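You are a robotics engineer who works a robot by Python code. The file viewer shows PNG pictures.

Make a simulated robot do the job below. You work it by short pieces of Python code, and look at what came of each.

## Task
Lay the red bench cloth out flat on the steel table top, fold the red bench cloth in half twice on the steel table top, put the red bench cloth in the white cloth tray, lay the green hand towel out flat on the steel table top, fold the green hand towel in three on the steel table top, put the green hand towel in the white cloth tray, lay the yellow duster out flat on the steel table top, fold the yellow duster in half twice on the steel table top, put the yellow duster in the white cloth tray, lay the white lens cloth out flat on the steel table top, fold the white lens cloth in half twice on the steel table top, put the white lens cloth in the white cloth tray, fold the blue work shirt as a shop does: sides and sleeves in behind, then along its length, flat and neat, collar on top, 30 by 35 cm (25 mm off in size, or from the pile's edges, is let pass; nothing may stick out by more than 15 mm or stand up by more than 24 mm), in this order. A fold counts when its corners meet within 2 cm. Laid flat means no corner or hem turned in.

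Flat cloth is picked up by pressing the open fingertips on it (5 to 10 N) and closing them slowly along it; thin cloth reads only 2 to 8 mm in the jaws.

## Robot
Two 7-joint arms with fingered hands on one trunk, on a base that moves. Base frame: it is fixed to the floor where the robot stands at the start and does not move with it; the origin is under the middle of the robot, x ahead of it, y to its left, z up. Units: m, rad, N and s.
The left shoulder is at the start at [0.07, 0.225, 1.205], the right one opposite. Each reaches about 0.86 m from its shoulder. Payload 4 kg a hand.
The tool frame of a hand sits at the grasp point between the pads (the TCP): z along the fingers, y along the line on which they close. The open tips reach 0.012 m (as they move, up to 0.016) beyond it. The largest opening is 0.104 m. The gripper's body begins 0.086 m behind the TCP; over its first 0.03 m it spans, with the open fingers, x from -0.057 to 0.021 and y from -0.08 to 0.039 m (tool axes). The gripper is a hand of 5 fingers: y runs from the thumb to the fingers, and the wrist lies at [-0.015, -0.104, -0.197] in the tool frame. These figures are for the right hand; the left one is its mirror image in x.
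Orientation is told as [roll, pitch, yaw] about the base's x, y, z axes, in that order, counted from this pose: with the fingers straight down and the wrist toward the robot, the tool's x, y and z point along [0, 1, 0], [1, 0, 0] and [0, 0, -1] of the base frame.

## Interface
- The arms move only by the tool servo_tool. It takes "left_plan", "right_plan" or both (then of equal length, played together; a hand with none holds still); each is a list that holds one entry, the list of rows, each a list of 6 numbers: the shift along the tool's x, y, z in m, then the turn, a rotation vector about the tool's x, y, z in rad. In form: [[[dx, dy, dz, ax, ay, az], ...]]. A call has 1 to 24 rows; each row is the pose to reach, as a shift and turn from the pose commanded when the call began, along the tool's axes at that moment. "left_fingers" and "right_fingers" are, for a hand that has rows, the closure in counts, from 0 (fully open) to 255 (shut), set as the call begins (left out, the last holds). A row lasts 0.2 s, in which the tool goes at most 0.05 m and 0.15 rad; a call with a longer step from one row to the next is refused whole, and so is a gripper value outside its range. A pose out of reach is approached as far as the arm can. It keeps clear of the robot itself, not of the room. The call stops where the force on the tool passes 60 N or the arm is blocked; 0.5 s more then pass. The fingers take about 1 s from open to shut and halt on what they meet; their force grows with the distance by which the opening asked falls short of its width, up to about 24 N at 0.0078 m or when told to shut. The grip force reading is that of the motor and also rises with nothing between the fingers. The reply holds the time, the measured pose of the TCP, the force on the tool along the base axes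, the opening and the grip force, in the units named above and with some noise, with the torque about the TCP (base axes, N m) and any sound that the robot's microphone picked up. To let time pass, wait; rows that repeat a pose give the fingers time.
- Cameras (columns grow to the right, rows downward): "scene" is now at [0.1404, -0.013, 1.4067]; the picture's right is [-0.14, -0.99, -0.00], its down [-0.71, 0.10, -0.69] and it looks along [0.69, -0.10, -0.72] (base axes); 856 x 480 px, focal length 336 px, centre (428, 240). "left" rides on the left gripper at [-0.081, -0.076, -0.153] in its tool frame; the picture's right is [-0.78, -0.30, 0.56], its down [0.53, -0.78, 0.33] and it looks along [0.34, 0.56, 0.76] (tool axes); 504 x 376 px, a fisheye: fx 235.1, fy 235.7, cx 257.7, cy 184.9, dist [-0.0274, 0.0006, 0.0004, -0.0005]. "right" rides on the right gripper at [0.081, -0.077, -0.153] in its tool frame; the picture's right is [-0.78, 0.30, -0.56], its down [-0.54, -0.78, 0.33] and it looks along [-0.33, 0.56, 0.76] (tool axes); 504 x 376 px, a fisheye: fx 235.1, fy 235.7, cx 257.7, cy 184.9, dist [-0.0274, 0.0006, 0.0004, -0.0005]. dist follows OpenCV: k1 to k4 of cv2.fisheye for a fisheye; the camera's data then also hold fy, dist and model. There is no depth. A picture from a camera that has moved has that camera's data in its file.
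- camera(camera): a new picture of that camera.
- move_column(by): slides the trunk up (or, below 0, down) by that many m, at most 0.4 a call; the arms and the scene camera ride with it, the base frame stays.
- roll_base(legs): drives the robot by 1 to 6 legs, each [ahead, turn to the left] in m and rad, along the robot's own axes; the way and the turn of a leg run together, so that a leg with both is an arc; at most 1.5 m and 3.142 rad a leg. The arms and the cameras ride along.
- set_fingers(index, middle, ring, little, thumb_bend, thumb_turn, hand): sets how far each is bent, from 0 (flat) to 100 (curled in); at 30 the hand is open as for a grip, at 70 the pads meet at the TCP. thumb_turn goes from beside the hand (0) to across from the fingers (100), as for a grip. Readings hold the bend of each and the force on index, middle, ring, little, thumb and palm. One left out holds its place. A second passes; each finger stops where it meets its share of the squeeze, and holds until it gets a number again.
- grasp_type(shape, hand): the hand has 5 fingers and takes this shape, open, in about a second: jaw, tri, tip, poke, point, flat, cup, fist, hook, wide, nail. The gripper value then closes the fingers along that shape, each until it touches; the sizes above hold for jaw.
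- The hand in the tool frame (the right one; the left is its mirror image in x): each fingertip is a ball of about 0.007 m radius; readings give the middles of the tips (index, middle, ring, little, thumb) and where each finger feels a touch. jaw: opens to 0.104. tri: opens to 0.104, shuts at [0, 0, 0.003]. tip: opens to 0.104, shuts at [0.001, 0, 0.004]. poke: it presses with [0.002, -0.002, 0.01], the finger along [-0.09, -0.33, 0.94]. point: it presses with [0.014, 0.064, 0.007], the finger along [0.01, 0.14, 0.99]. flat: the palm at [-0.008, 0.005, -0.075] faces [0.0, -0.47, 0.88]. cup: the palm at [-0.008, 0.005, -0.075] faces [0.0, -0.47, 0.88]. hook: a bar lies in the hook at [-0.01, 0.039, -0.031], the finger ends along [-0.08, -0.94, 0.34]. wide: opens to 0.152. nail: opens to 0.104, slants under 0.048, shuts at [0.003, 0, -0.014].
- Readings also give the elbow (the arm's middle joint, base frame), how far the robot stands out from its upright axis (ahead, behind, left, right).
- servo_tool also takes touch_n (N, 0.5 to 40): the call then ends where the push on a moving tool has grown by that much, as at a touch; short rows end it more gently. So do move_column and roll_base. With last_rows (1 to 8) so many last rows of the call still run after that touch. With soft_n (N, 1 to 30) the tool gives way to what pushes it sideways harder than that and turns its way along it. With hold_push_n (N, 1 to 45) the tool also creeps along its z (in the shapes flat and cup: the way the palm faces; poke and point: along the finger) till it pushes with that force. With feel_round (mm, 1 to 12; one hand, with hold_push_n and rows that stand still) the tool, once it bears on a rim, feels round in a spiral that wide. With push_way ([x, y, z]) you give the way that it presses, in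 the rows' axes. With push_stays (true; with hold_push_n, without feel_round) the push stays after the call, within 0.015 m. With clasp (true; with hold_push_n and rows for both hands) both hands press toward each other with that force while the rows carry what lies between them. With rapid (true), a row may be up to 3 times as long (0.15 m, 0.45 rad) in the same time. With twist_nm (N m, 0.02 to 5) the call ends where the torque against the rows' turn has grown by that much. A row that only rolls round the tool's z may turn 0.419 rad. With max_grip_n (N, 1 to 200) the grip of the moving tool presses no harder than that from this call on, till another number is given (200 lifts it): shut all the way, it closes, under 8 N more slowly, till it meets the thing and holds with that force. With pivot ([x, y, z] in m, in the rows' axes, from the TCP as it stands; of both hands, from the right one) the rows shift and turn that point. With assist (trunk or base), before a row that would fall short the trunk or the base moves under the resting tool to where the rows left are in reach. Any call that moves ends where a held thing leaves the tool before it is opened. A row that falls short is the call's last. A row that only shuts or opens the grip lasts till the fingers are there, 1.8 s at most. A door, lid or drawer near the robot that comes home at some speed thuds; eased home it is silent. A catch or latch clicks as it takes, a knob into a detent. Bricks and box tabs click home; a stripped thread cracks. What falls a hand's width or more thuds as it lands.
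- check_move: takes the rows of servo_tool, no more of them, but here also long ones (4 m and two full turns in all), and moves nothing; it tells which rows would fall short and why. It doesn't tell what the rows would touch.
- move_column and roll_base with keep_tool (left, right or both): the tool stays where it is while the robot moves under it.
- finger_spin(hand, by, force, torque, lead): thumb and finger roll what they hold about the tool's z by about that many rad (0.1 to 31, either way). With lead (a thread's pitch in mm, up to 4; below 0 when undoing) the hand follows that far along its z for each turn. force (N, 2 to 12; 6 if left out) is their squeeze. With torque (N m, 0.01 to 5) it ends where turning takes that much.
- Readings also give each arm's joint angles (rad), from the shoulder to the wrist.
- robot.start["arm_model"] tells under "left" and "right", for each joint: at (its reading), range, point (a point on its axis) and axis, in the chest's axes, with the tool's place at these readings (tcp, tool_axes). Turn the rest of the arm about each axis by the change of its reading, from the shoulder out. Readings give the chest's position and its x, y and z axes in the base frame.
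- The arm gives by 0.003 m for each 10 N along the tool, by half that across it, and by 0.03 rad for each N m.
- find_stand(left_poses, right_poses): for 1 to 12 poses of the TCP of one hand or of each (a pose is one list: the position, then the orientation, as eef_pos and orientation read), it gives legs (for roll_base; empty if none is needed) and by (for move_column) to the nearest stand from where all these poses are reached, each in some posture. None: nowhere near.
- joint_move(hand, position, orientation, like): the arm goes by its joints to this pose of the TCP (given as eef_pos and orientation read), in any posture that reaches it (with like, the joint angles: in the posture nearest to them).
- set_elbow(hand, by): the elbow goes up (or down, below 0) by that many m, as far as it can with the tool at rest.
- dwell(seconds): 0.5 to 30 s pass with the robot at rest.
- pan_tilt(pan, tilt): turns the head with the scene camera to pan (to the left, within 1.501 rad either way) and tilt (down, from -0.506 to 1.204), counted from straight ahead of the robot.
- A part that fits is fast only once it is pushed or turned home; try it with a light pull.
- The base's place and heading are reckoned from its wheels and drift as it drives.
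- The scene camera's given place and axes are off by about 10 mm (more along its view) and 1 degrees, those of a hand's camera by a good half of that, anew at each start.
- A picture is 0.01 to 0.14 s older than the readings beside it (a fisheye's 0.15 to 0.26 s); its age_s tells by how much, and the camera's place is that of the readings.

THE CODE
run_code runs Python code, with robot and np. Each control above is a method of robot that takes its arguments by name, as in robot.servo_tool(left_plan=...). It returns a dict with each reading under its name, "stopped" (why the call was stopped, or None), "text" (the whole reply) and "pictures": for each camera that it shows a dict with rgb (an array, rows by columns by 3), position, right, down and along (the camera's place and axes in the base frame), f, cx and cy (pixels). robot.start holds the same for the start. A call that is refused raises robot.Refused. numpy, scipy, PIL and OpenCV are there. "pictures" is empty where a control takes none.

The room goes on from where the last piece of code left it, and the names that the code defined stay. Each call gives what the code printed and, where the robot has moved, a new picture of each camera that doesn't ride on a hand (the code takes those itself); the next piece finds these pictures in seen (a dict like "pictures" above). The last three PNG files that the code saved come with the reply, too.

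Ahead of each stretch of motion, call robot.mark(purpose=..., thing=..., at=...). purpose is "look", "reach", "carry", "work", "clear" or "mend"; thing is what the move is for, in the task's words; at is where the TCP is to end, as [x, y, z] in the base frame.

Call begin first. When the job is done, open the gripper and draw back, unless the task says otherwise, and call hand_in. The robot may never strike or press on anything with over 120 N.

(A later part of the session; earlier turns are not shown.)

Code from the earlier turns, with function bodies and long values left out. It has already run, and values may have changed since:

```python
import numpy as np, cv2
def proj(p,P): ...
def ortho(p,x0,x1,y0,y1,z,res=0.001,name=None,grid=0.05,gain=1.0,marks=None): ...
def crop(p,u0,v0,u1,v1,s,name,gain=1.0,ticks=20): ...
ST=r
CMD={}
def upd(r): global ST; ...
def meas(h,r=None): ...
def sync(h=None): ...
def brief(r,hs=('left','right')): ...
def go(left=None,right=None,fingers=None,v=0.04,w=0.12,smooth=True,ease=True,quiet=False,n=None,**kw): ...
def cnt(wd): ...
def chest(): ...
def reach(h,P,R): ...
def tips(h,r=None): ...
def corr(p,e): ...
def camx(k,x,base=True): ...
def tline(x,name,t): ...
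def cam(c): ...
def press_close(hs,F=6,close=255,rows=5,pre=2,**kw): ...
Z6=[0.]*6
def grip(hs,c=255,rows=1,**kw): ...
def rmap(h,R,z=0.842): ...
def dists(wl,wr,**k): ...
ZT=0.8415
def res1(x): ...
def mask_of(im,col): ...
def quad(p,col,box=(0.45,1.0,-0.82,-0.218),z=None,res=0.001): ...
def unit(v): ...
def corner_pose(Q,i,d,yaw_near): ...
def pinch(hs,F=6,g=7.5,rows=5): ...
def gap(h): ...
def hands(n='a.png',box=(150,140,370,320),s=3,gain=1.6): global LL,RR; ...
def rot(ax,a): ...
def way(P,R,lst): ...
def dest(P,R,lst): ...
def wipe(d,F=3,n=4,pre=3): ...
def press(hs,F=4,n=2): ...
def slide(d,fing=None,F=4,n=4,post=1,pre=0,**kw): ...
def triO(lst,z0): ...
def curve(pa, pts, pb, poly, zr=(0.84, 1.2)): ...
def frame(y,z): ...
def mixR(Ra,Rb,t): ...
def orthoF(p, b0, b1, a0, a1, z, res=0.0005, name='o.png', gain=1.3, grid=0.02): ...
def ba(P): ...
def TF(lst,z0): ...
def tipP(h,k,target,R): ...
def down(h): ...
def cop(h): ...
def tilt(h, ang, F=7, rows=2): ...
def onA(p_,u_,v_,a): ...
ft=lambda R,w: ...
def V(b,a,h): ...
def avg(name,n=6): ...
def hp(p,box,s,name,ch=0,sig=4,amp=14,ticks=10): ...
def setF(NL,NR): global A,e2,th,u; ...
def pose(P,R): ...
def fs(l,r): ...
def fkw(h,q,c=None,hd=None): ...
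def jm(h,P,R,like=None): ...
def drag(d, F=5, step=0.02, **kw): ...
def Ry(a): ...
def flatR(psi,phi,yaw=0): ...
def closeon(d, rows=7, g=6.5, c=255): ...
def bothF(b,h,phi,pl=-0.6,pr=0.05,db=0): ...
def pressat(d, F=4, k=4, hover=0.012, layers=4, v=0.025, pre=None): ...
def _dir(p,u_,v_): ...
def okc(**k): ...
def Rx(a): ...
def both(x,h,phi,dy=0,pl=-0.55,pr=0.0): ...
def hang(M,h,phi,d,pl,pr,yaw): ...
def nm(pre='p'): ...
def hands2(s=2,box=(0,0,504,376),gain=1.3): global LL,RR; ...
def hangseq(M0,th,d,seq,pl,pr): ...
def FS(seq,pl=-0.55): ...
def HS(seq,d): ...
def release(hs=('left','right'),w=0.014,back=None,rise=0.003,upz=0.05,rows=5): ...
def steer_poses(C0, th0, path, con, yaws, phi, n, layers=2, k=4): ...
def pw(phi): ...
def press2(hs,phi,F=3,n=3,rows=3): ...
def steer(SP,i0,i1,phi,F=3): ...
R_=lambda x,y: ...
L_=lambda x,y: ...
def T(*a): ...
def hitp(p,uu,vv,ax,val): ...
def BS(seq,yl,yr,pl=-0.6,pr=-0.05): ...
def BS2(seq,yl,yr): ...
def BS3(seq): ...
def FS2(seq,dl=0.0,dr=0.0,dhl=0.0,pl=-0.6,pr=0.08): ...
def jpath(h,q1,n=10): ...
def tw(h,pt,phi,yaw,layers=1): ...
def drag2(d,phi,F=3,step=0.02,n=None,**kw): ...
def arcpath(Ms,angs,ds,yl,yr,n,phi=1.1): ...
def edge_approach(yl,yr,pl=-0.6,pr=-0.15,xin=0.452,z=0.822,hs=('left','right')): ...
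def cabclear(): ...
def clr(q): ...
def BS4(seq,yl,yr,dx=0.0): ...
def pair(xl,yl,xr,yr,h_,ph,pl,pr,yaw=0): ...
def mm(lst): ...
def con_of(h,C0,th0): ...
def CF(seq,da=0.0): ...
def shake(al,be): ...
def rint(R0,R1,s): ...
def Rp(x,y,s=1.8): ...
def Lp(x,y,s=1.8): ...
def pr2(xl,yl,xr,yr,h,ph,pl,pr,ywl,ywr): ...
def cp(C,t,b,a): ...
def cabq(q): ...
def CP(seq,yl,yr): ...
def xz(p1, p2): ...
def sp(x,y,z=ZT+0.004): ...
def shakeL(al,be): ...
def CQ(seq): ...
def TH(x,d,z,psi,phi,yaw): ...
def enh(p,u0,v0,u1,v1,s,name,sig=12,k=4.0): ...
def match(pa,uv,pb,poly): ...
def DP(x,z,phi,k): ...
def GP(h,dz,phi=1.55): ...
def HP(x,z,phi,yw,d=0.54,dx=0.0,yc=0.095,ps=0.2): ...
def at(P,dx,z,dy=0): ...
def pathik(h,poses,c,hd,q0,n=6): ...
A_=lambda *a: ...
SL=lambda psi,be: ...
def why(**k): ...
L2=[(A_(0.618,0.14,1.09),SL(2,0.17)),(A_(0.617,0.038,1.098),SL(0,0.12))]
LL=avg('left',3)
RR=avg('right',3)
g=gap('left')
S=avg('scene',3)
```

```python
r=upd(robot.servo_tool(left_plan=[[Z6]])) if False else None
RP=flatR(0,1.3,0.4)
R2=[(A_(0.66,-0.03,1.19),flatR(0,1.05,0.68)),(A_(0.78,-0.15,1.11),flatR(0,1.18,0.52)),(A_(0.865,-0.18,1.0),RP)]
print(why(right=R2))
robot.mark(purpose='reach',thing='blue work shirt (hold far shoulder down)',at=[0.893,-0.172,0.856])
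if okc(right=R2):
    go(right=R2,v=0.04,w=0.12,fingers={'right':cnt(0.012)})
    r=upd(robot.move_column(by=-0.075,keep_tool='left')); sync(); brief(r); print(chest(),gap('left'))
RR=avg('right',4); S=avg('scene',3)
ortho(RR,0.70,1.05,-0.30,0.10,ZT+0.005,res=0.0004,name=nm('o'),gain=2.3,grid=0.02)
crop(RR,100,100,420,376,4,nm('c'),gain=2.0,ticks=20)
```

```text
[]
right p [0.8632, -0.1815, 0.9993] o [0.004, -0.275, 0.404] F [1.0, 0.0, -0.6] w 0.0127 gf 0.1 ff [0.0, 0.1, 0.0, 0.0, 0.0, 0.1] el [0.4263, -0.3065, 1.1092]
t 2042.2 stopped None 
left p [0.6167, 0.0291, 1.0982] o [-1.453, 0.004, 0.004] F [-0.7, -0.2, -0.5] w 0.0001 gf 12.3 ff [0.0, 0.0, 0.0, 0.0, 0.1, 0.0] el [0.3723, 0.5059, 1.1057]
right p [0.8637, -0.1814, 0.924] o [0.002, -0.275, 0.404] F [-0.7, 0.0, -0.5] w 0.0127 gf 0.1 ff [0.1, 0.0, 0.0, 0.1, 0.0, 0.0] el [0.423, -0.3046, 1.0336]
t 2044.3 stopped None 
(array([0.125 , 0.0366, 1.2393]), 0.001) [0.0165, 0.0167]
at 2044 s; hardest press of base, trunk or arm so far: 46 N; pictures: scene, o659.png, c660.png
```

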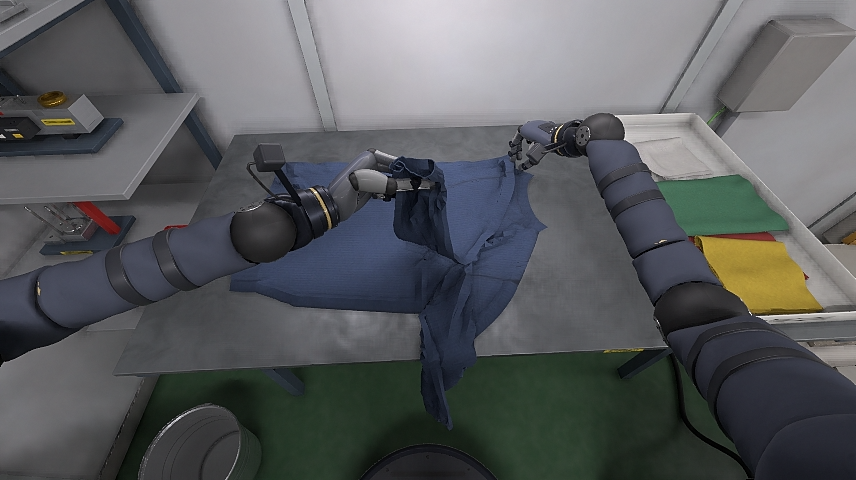

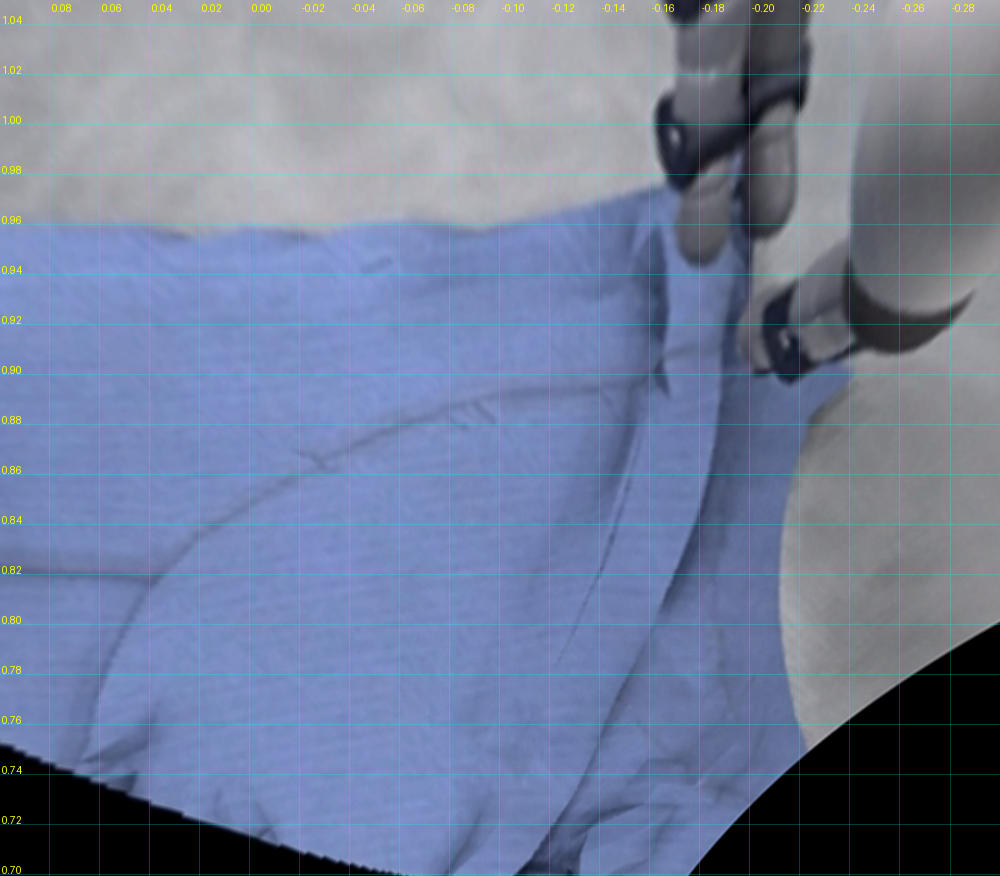

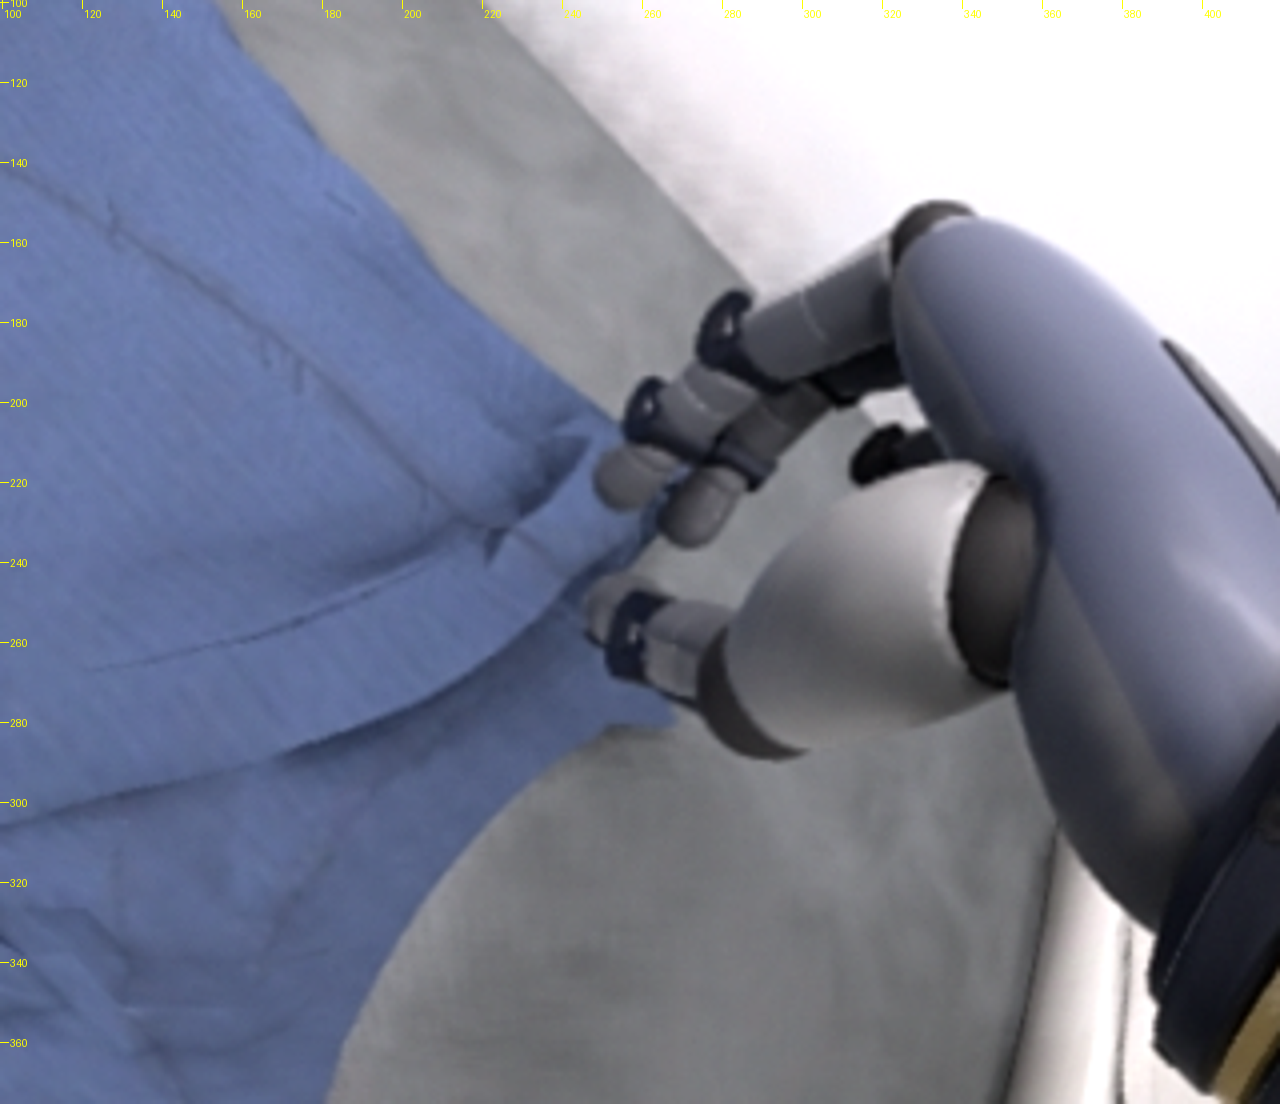

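```python
phi=1.35; RP=flatR(0,phi,0.25)
PP=tipP('right',4,A_(0.878,-0.166,ZT+0.007+0.010),RP); print(PP)
R2=[(PP+A_(-0.004,0,0.03),RP),(PP,RP)]
print(why(right=R2))
if okc(right=R2):
    go(right=R2,v=0.02,w=0.1)
    r=upd(robot.servo_tool(right_plan=[[[Z6]*5][0]],hold_push_n=5,push_way=pw(phi),push_stays=True)); brief(r,['right']); sync()
    print(tips('right'))
```

```text
[ 0.8896 -0.1633  0.8639]
[]
right p [0.888, -0.164, 0.8632] o [-0.005, -0.218, 0.249] F [-0.6, -0.3, -0.2] w 0.0127 gf 0.0 ff [0.0, 0.0, 0.1, 0.0, 0.0, 0.1] el [0.4454, -0.2581, 1.0343]
t 2045.9 stopped None 
right p [0.8883, -0.164, 0.8576] o [-0.005, -0.221, 0.25] F [-0.6, 0.4, 4.5] w 0.0116 gf 0.0 ff [0.0, 0.0, 0.0, 0.0, 0.0, 0.1] el [0.4435, -0.2589, 1.0347]
t 2047.6 stopped None 
[[ 0.8988 -0.1522  0.8564]
 [ 0.9035 -0.1694  0.857 ]
 [ 0.8751 -0.1923  0.9092]
 [ 0.8765 -0.2037  0.9155]
 [ 0.8767 -0.1667  0.8522]]
at 2048 s; hardest press of base, trunk or arm so far: 46 N; pictures: scene
```

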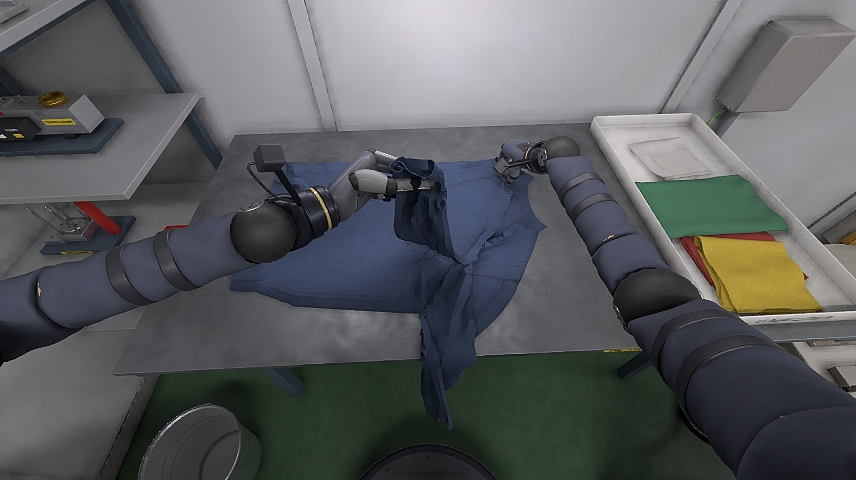

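```python
PIN=A_(0.877,-0.167,0.847)
L2=[(A_(0.635,0.10,1.11),SL(20,0.2)),(A_(0.665,0.175,1.10),SL(45,0.3))]
print([np.linalg.norm(p-PIN) for p,_ in L2],why(left=L2))
robot.mark(purpose='work',thing='blue work shirt (fold far sleeve back along the body)',at=[0.86,0.31,0.885])
if okc(left=L2): go(left=L2,v=0.02,w=0.1)
print(gap('left'),ST['right_force'])
hands2(s=1.8)
S=avg('scene',3); crop(S,220,80,620,360,4,nm('c'),gain=1.8,ticks=20)
```

```text
[np.float64(0.4461188182536129), np.float64(0.47530726903761955)] []
left p [0.6652, 0.1748, 1.1012] o [-1.273, -0.007, 0.783] F [0.0, 0.0, 0.2] w 0.0001 gf 12.1 ff [0.0, 0.0, 0.1, 0.0, 0.1, 0.0] el [0.3432, 0.5268, 1.0996]
t 2050.2 stopped None 
[0.0153, 0.0144] [1.1, -1.1, 5.4]
at 2051 s; hardest press of base, trunk or arm so far: 46 N; pictures: scene, h661.png, c662.png
```

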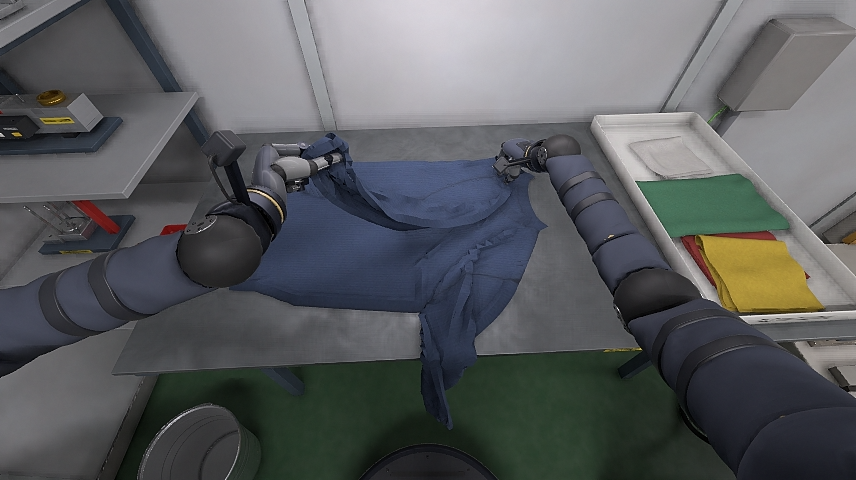

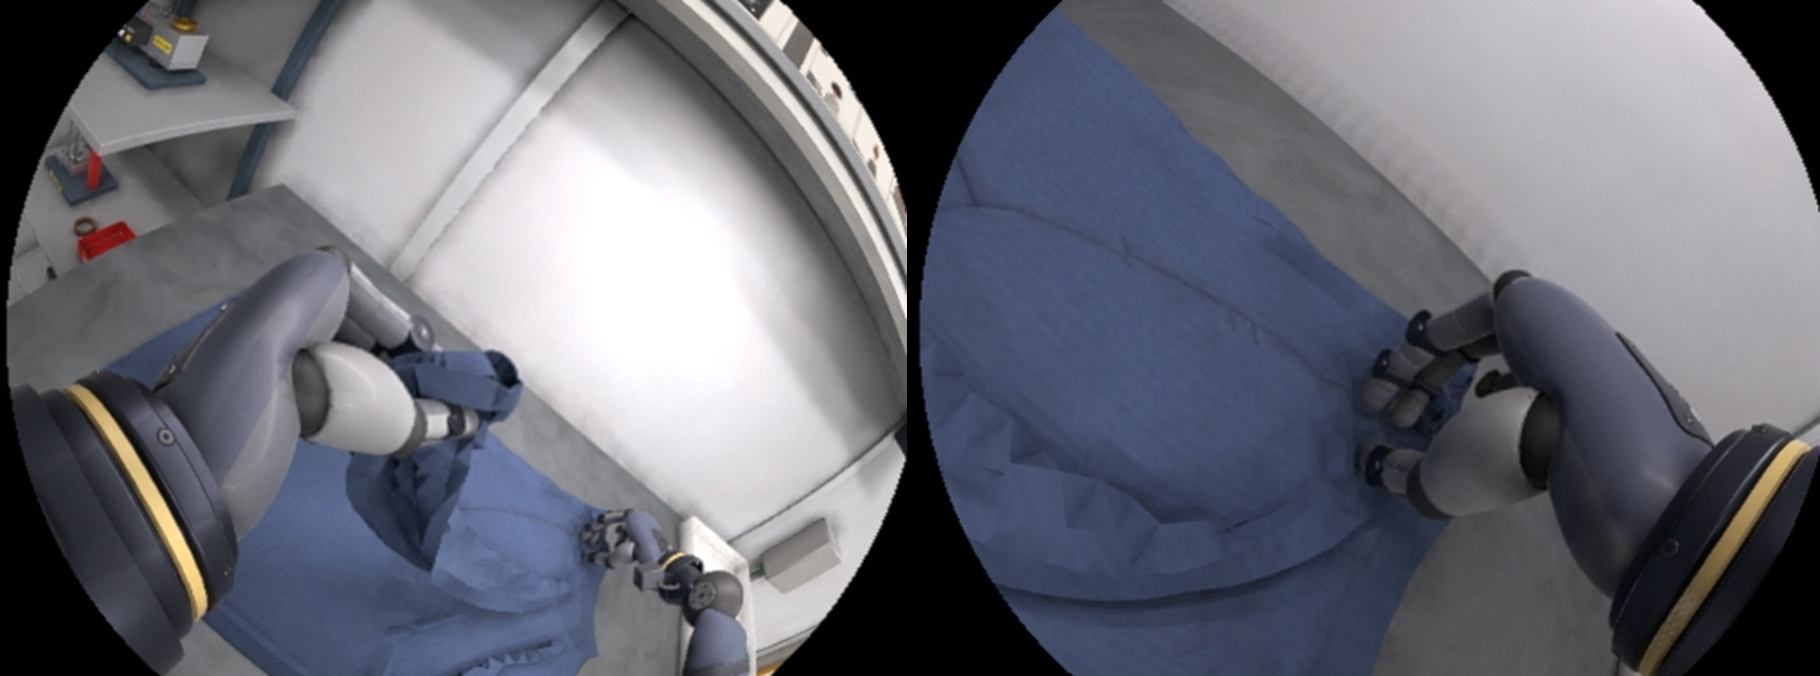

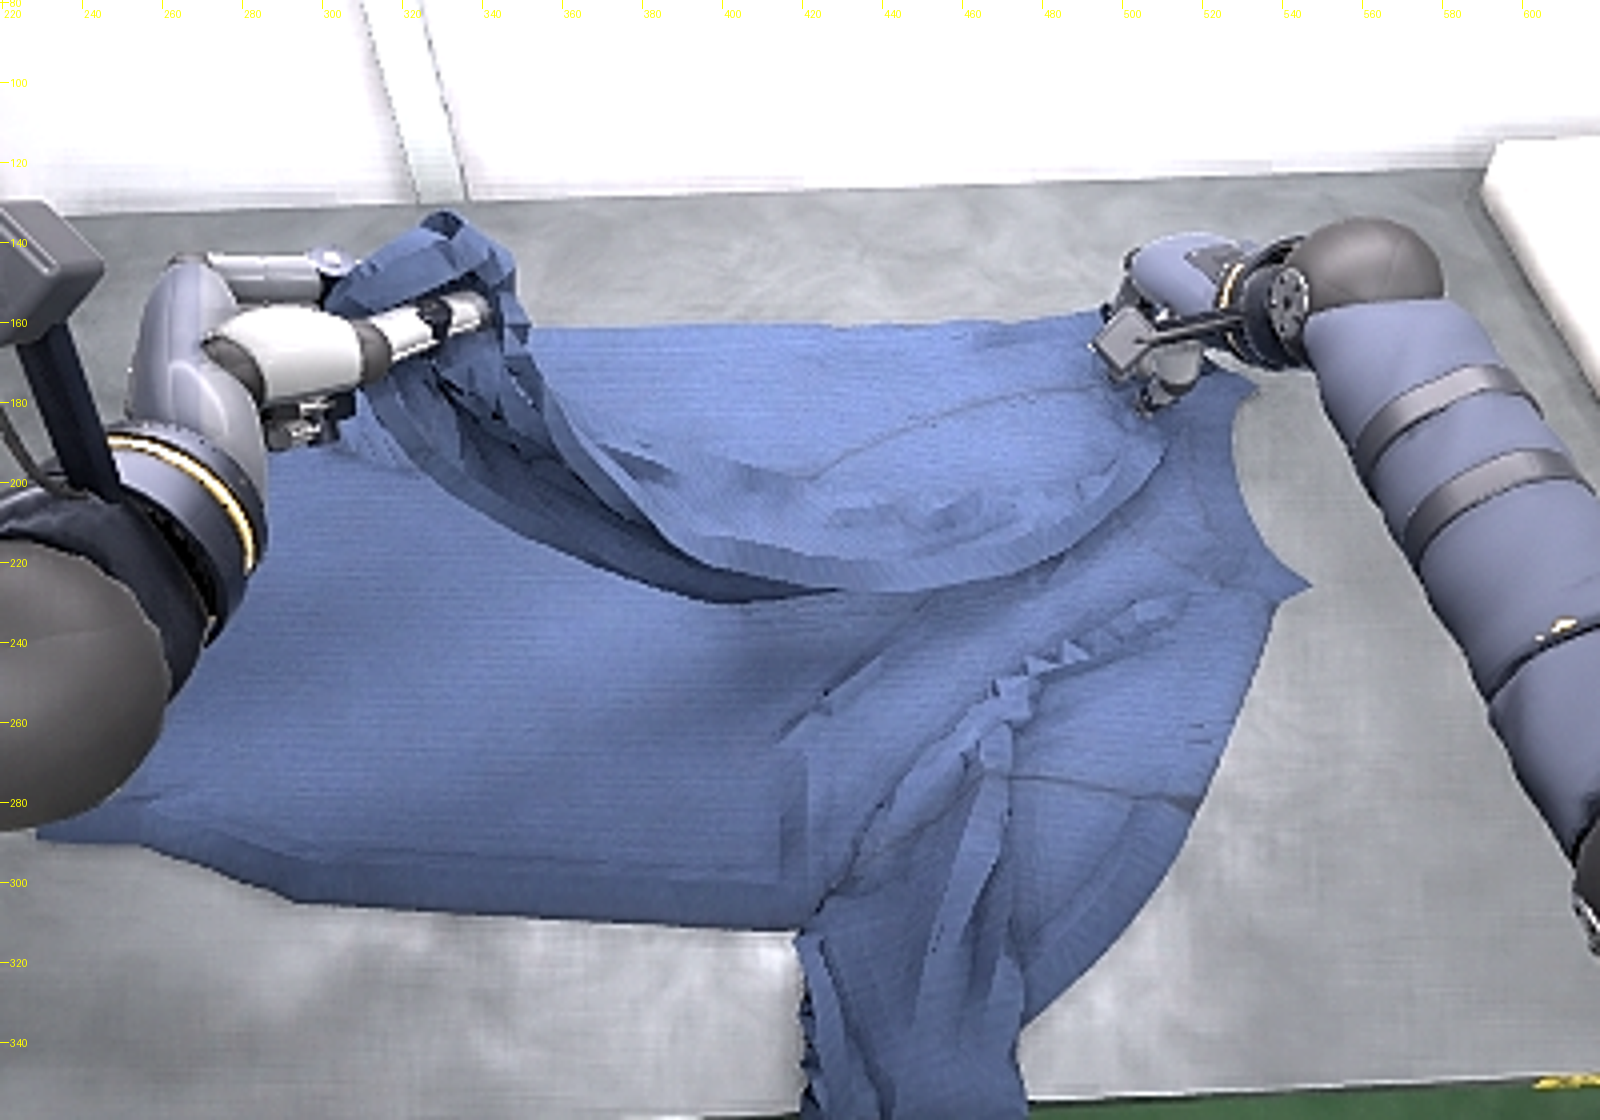

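```python
L2=[(A_(0.675,0.205,1.115),SL(52,0.33)),(A_(0.745,0.245,1.10),SL(65,0.42))]
print([np.linalg.norm(p-PIN) for p,_ in L2],why(left=L2))
if okc(left=L2): go(left=L2,v=0.02,w=0.1)
print(gap('left'),ST['right_force'])
hands2(s=1.8)
S=avg('scene',3); crop(S,220,80,620,360,4,nm('c'),gain=1.8,ticks=20)
```

```text
[np.float64(0.5010109779236379), np.float64(0.5011756179225004)] []
left p [0.7453, 0.243, 1.1008] o [-1.154, -0.007, 1.131] F [0.2, 0.2, 0.3] w 0.0001 gf 12.3 ff [0.0, 0.0, 0.1, 0.0, 0.0, 0.1] el [0.3877, 0.4945, 1.1014]
t 2052.6 stopped None 
[0.0153, 0.0144] [0.0, -0.3, 5.4]
at 2053 s; hardest press of base, trunk or arm so far: 46 N; pictures: scene, h663.png, c664.png
```

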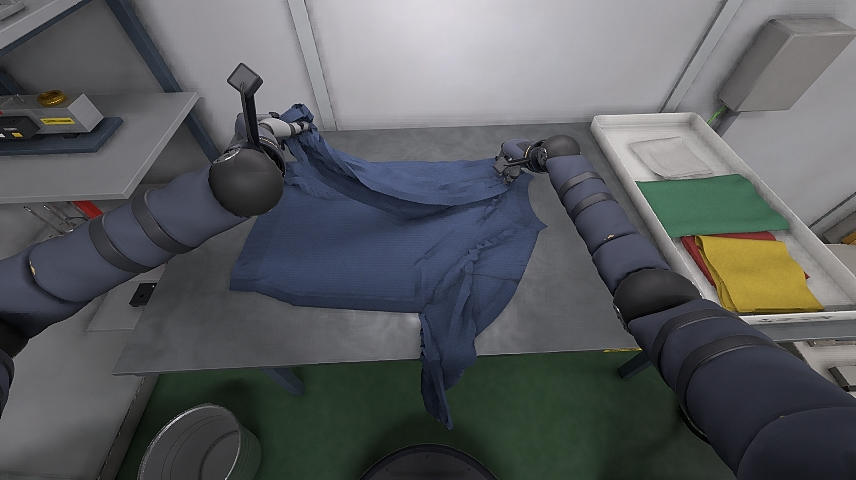

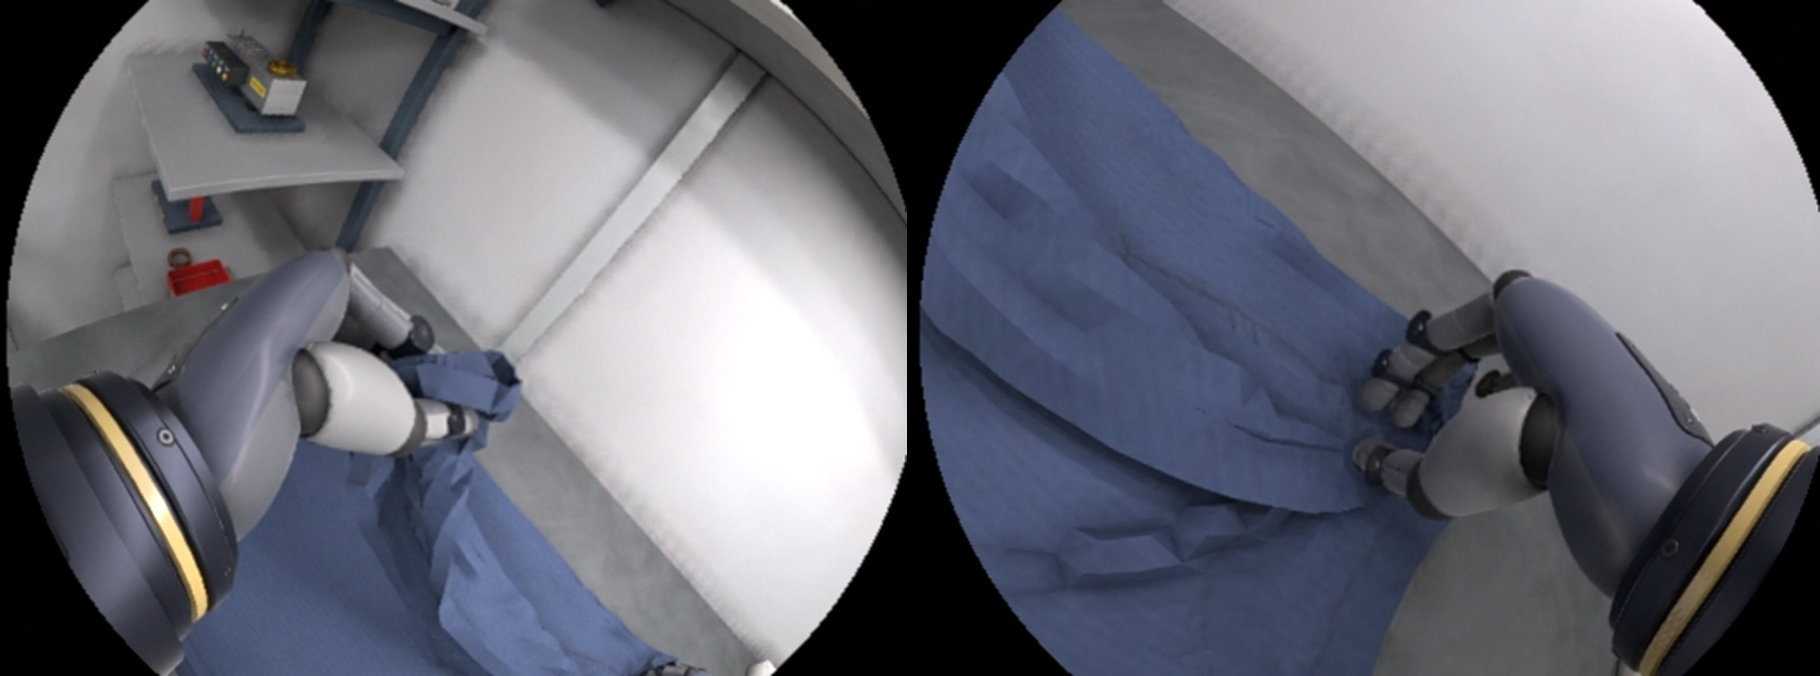

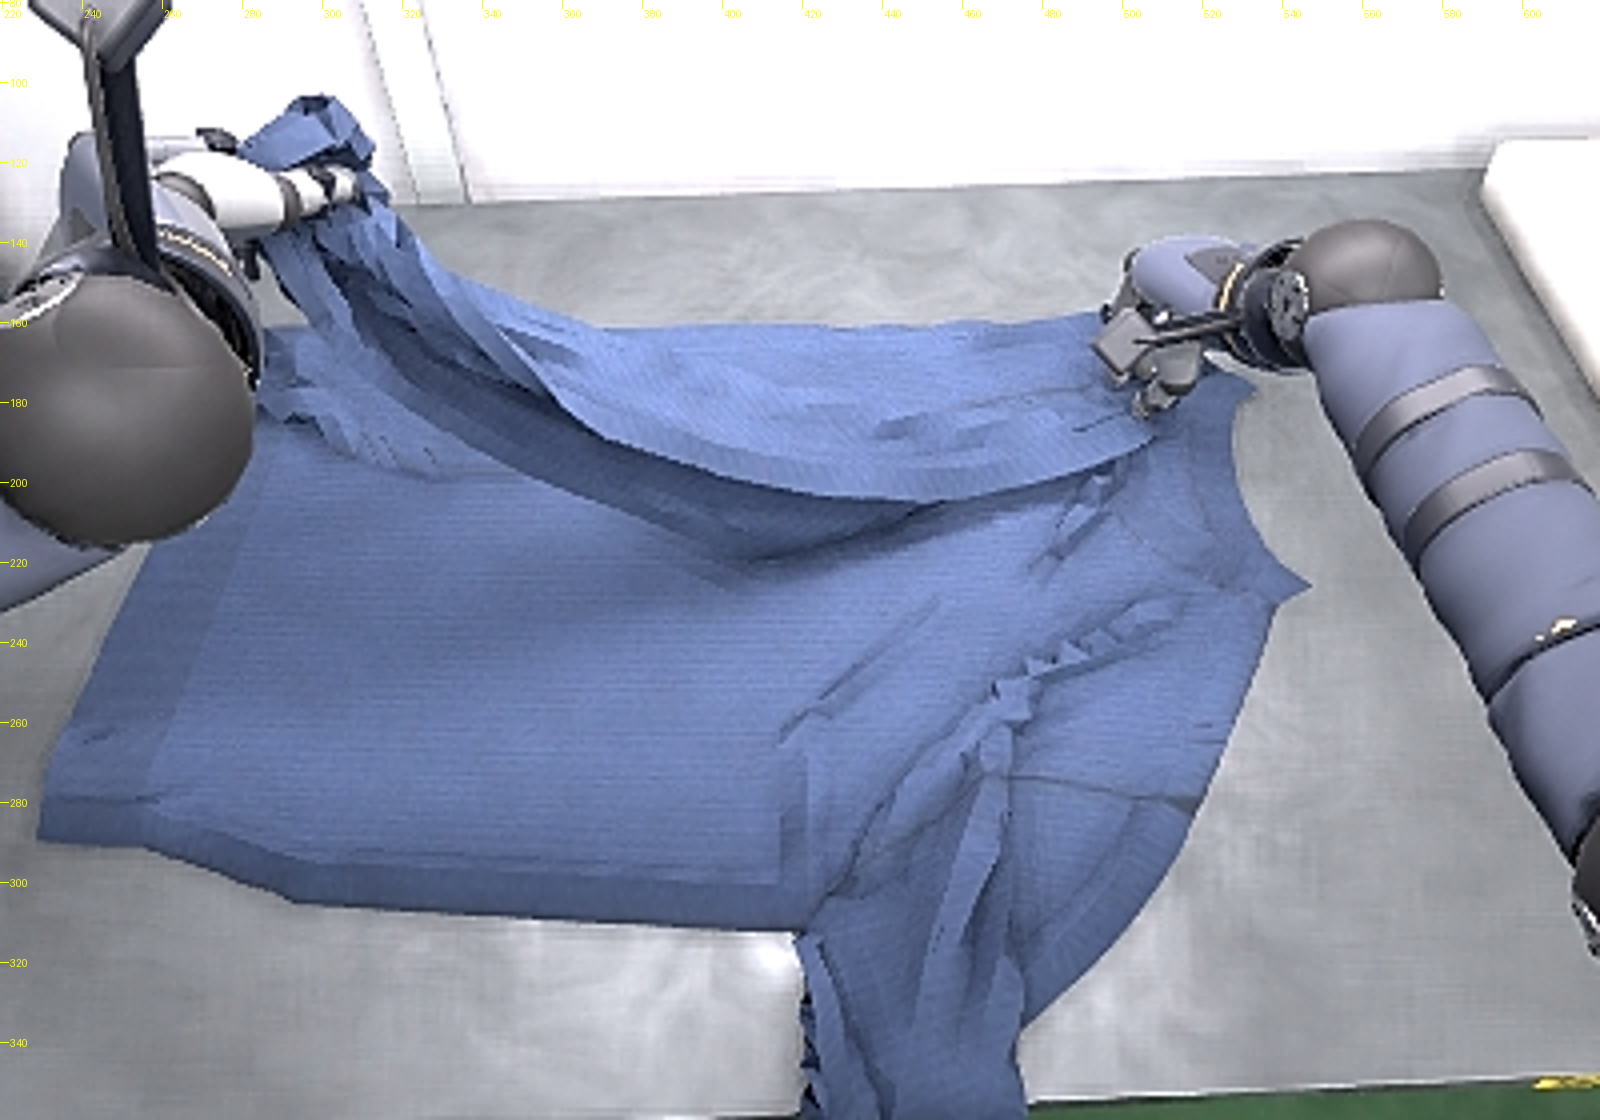

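```python
L2=[(A_(0.83,0.285,1.06),SL(80,0.52)),(A_(0.885,0.32,0.975),SL(90,0.62))]
print([np.linalg.norm(p-PIN) for p,_ in L2],why(left=L2))
if okc(left=L2): go(left=L2,v=0.02,w=0.1)
print(gap('left'),ST['right_force'])
hands2(s=1.8)
S=avg('scene',3); crop(S,220,80,620,360,4,nm('c'),gain=1.8,ticks=20)
```

```text
[np.float64(0.5018784713454045), np.float64(0.5036040111039625)] []
left p [0.8868, 0.319, 0.9757] o [-0.959, -0.002, 1.571] F [0.1, 0.1, -0.3] w 0.0001 gf 12.2 ff [0.0, 0.0, 0.0, 0.0, 0.0, 0.0] el [0.4596, 0.3867, 1.0853]
t 2056.5 stopped None 
[0.0153, 0.0144] [-0.3, 0.1, 6.6]
at 2057 s; hardest press of base, trunk or arm so far: 46 N; pictures: scene, h665.png, c666.png
```

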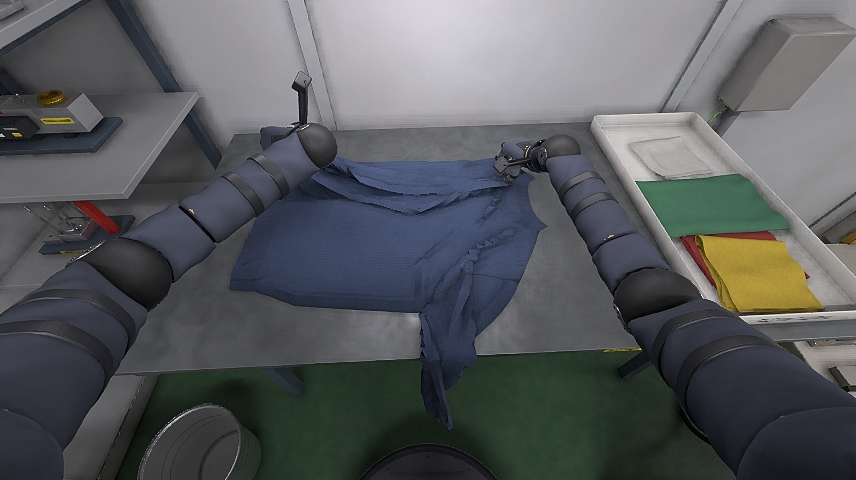

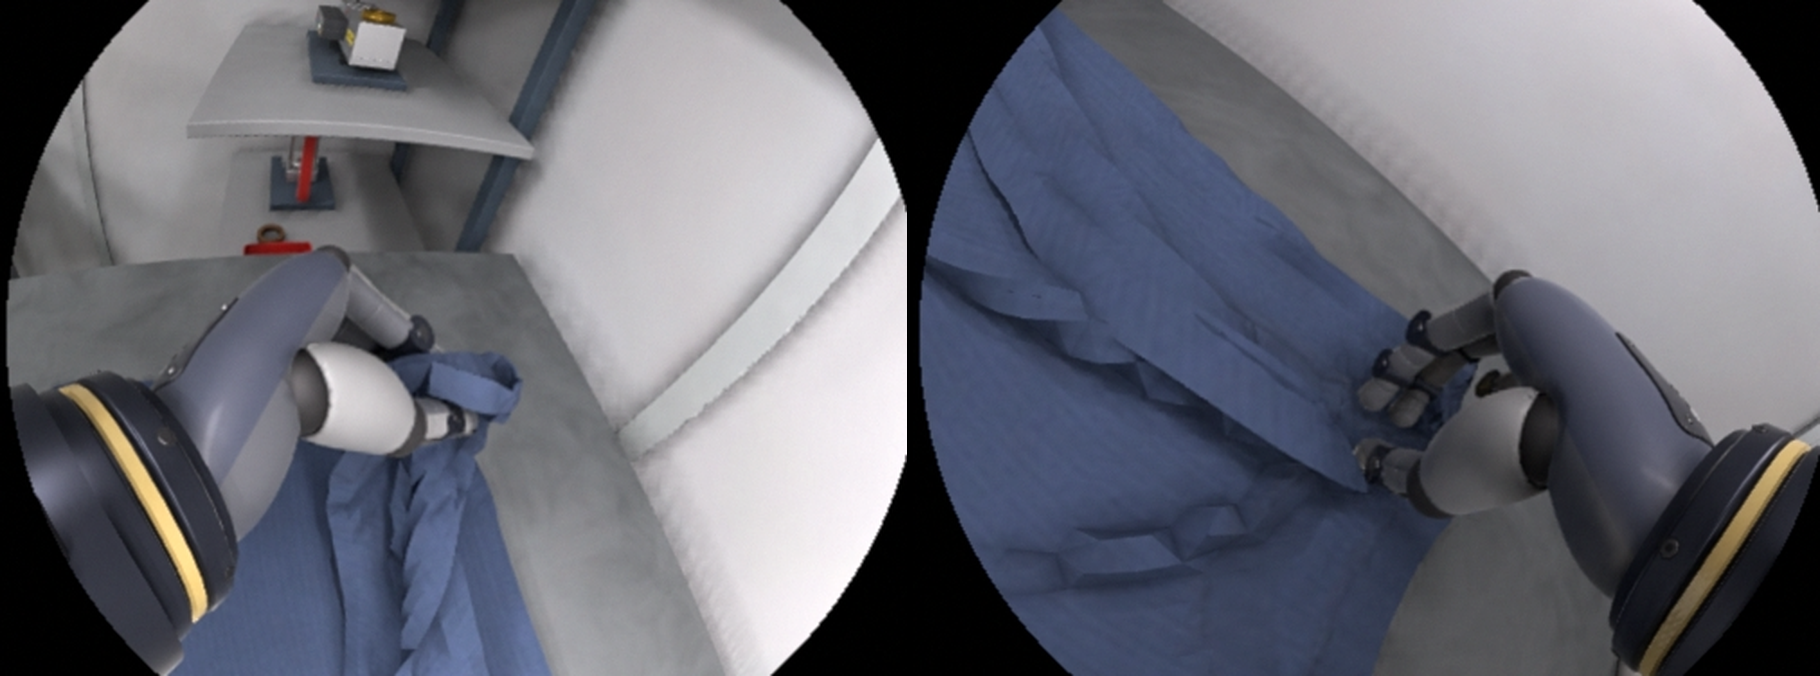

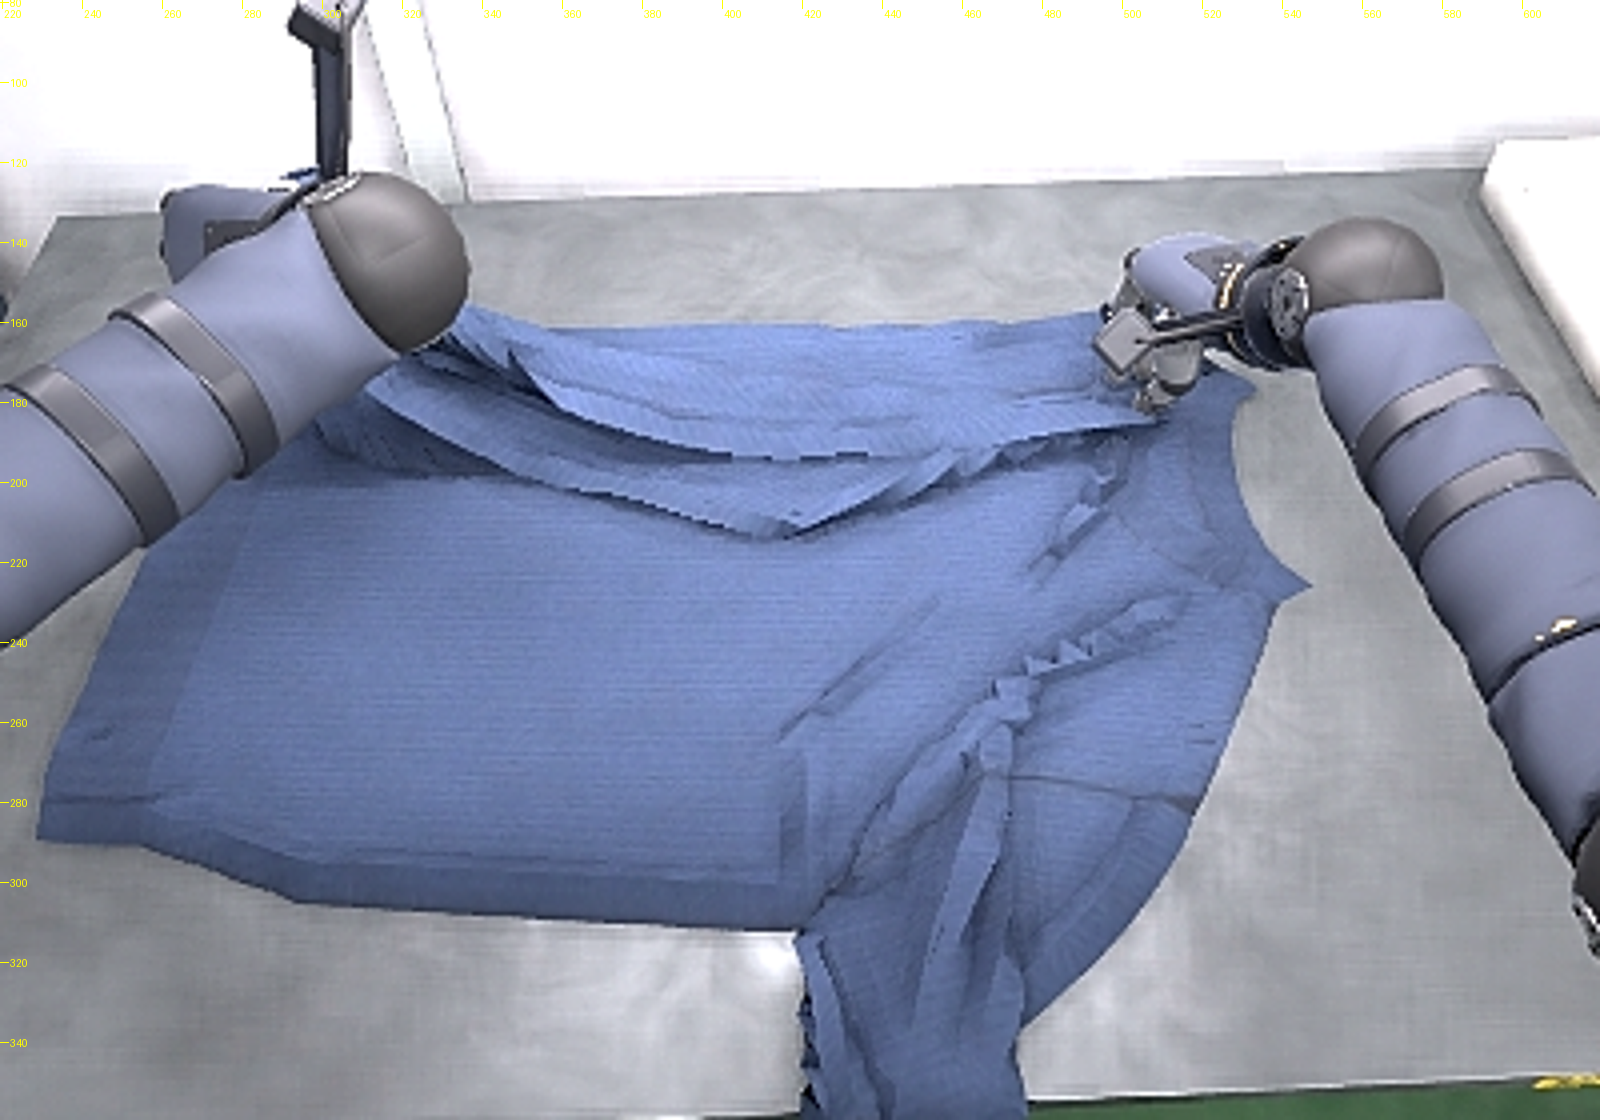

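```python
L2=[(A_(0.878,0.332,0.925),SL(92,0.68)),(A_(0.868,0.338,0.882),SL(92,0.75))]
print([np.linalg.norm(p-PIN) for p,_ in L2],why(left=L2))
if okc(left=L2):
    go(left=L2,v=0.02,w=0.1)
    release(hs=('left',),w=0.03,rise=0.0,rows=4)
print(gap('left'),ST['right_force'],ST['left_force'])
hands2(s=1.8)
```

```text
[np.float64(0.5050603924284699), np.float64(0.5062914180588093)] []
left p [0.8694, 0.335, 0.8822] o [-0.827, -0.004, 1.604] F [0.1, 0.0, -0.4] w 0.0001 gf 11.9 ff [0.0, 0.0, 0.1, 0.1, 0.1, 0.0] el [0.4505, 0.3741, 1.0614]
t 2058.7 stopped None 
[[0.0465, 0.0474]]
[0.0465, 0.0474] [1.1, 0.8, 5.4] [0.4, 0.5, 0.2]
at 2061 s; hardest press of base, trunk or arm so far: 46 N; pictures: scene, h667.png
```

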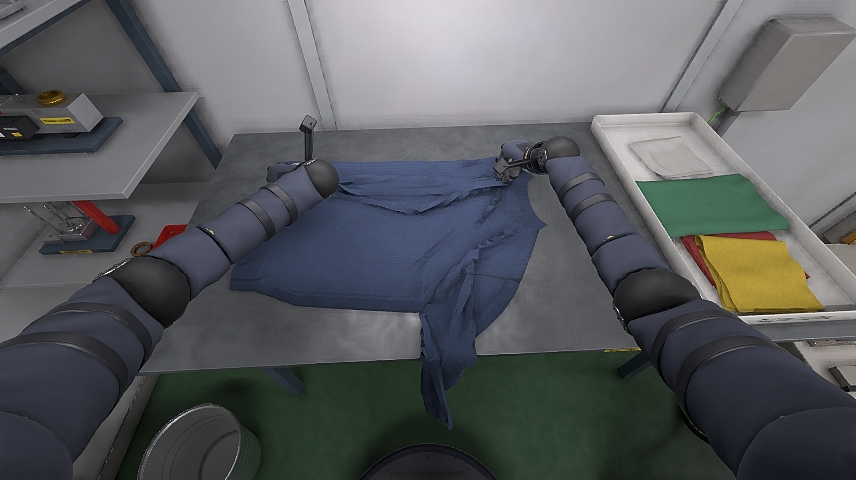

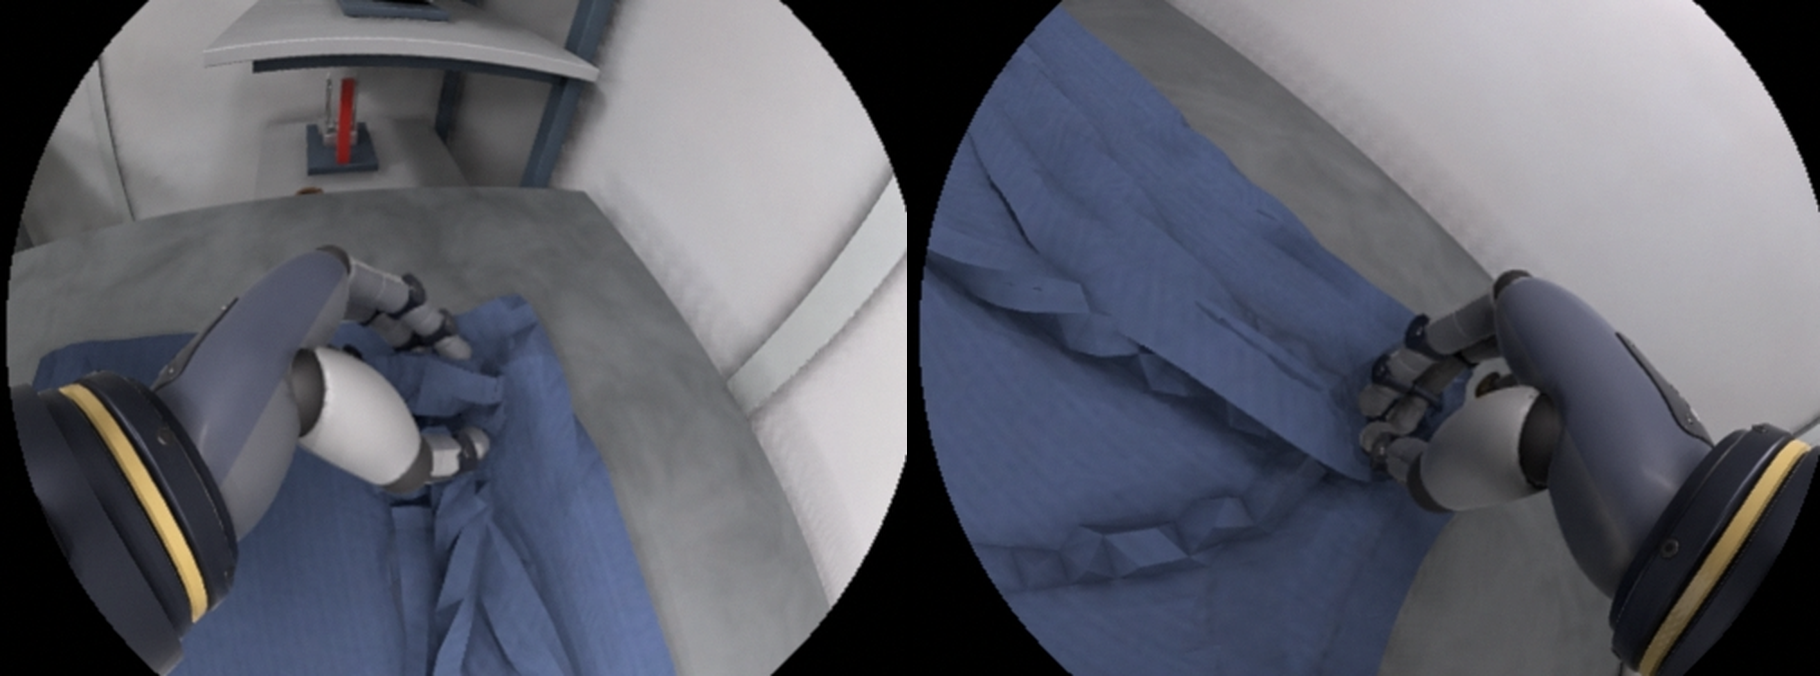

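```python
L2=[(A_(0.862,0.352,0.935),SL(88,0.78)),(A_(0.76,0.42,1.0),SL(45,1.1)),(A_(0.63,0.45,0.99),flatR(0,1.35,-0.15))]
R2=[(CMD['right'][0]+A_(0,-0.004,0.055),CMD['right'][1]),(A_(0.77,-0.22,0.98),flatR(0,1.35,0.25)),(A_(0.63,-0.24,0.98),flatR(0,1.35,0.25))]
print(why(left=L2,right=R2))
robot.mark(purpose='reach',thing='blue work shirt (near side)',at=[0.6,-0.16,0.86])
if okc(left=L2,right=R2): go(left=L2,right=R2,v=0.04,w=0.13,fingers={'left':cnt(0.045),'right':cnt(0.045)})
S=avg('scene',6); ortho(S,0.42,1.05,-0.35,0.52,ZT+0.003,res=0.0006,name=nm('o'),gain=2.3)
hands2(s=1.8,gain=1.6)
```

```text
[]
left p [0.6323, 0.4531, 0.9917] o [-0.007, -0.222, -0.147] F [1.1, 1.1, -0.1] w 0.045 gf 0.0 ff [0.0, 0.0, 0.1, 0.1, 0.1, 0.0] el [0.2055, 0.5916, 1.237]
right p [0.6288, -0.2416, 0.9762] o [0.003, -0.213, 0.245] F [-0.3, -0.1, -0.1] w 0.0434 gf 0.0 ff [0.1, 0.0, 0.0, 0.1, 0.1, 0.0] el [0.245, -0.4217, 1.0042]
t 2064.8 stopped None
at 2065 s; hardest press of base, trunk or arm so far: 46 N; pictures: scene, o668.png, h669.png
```

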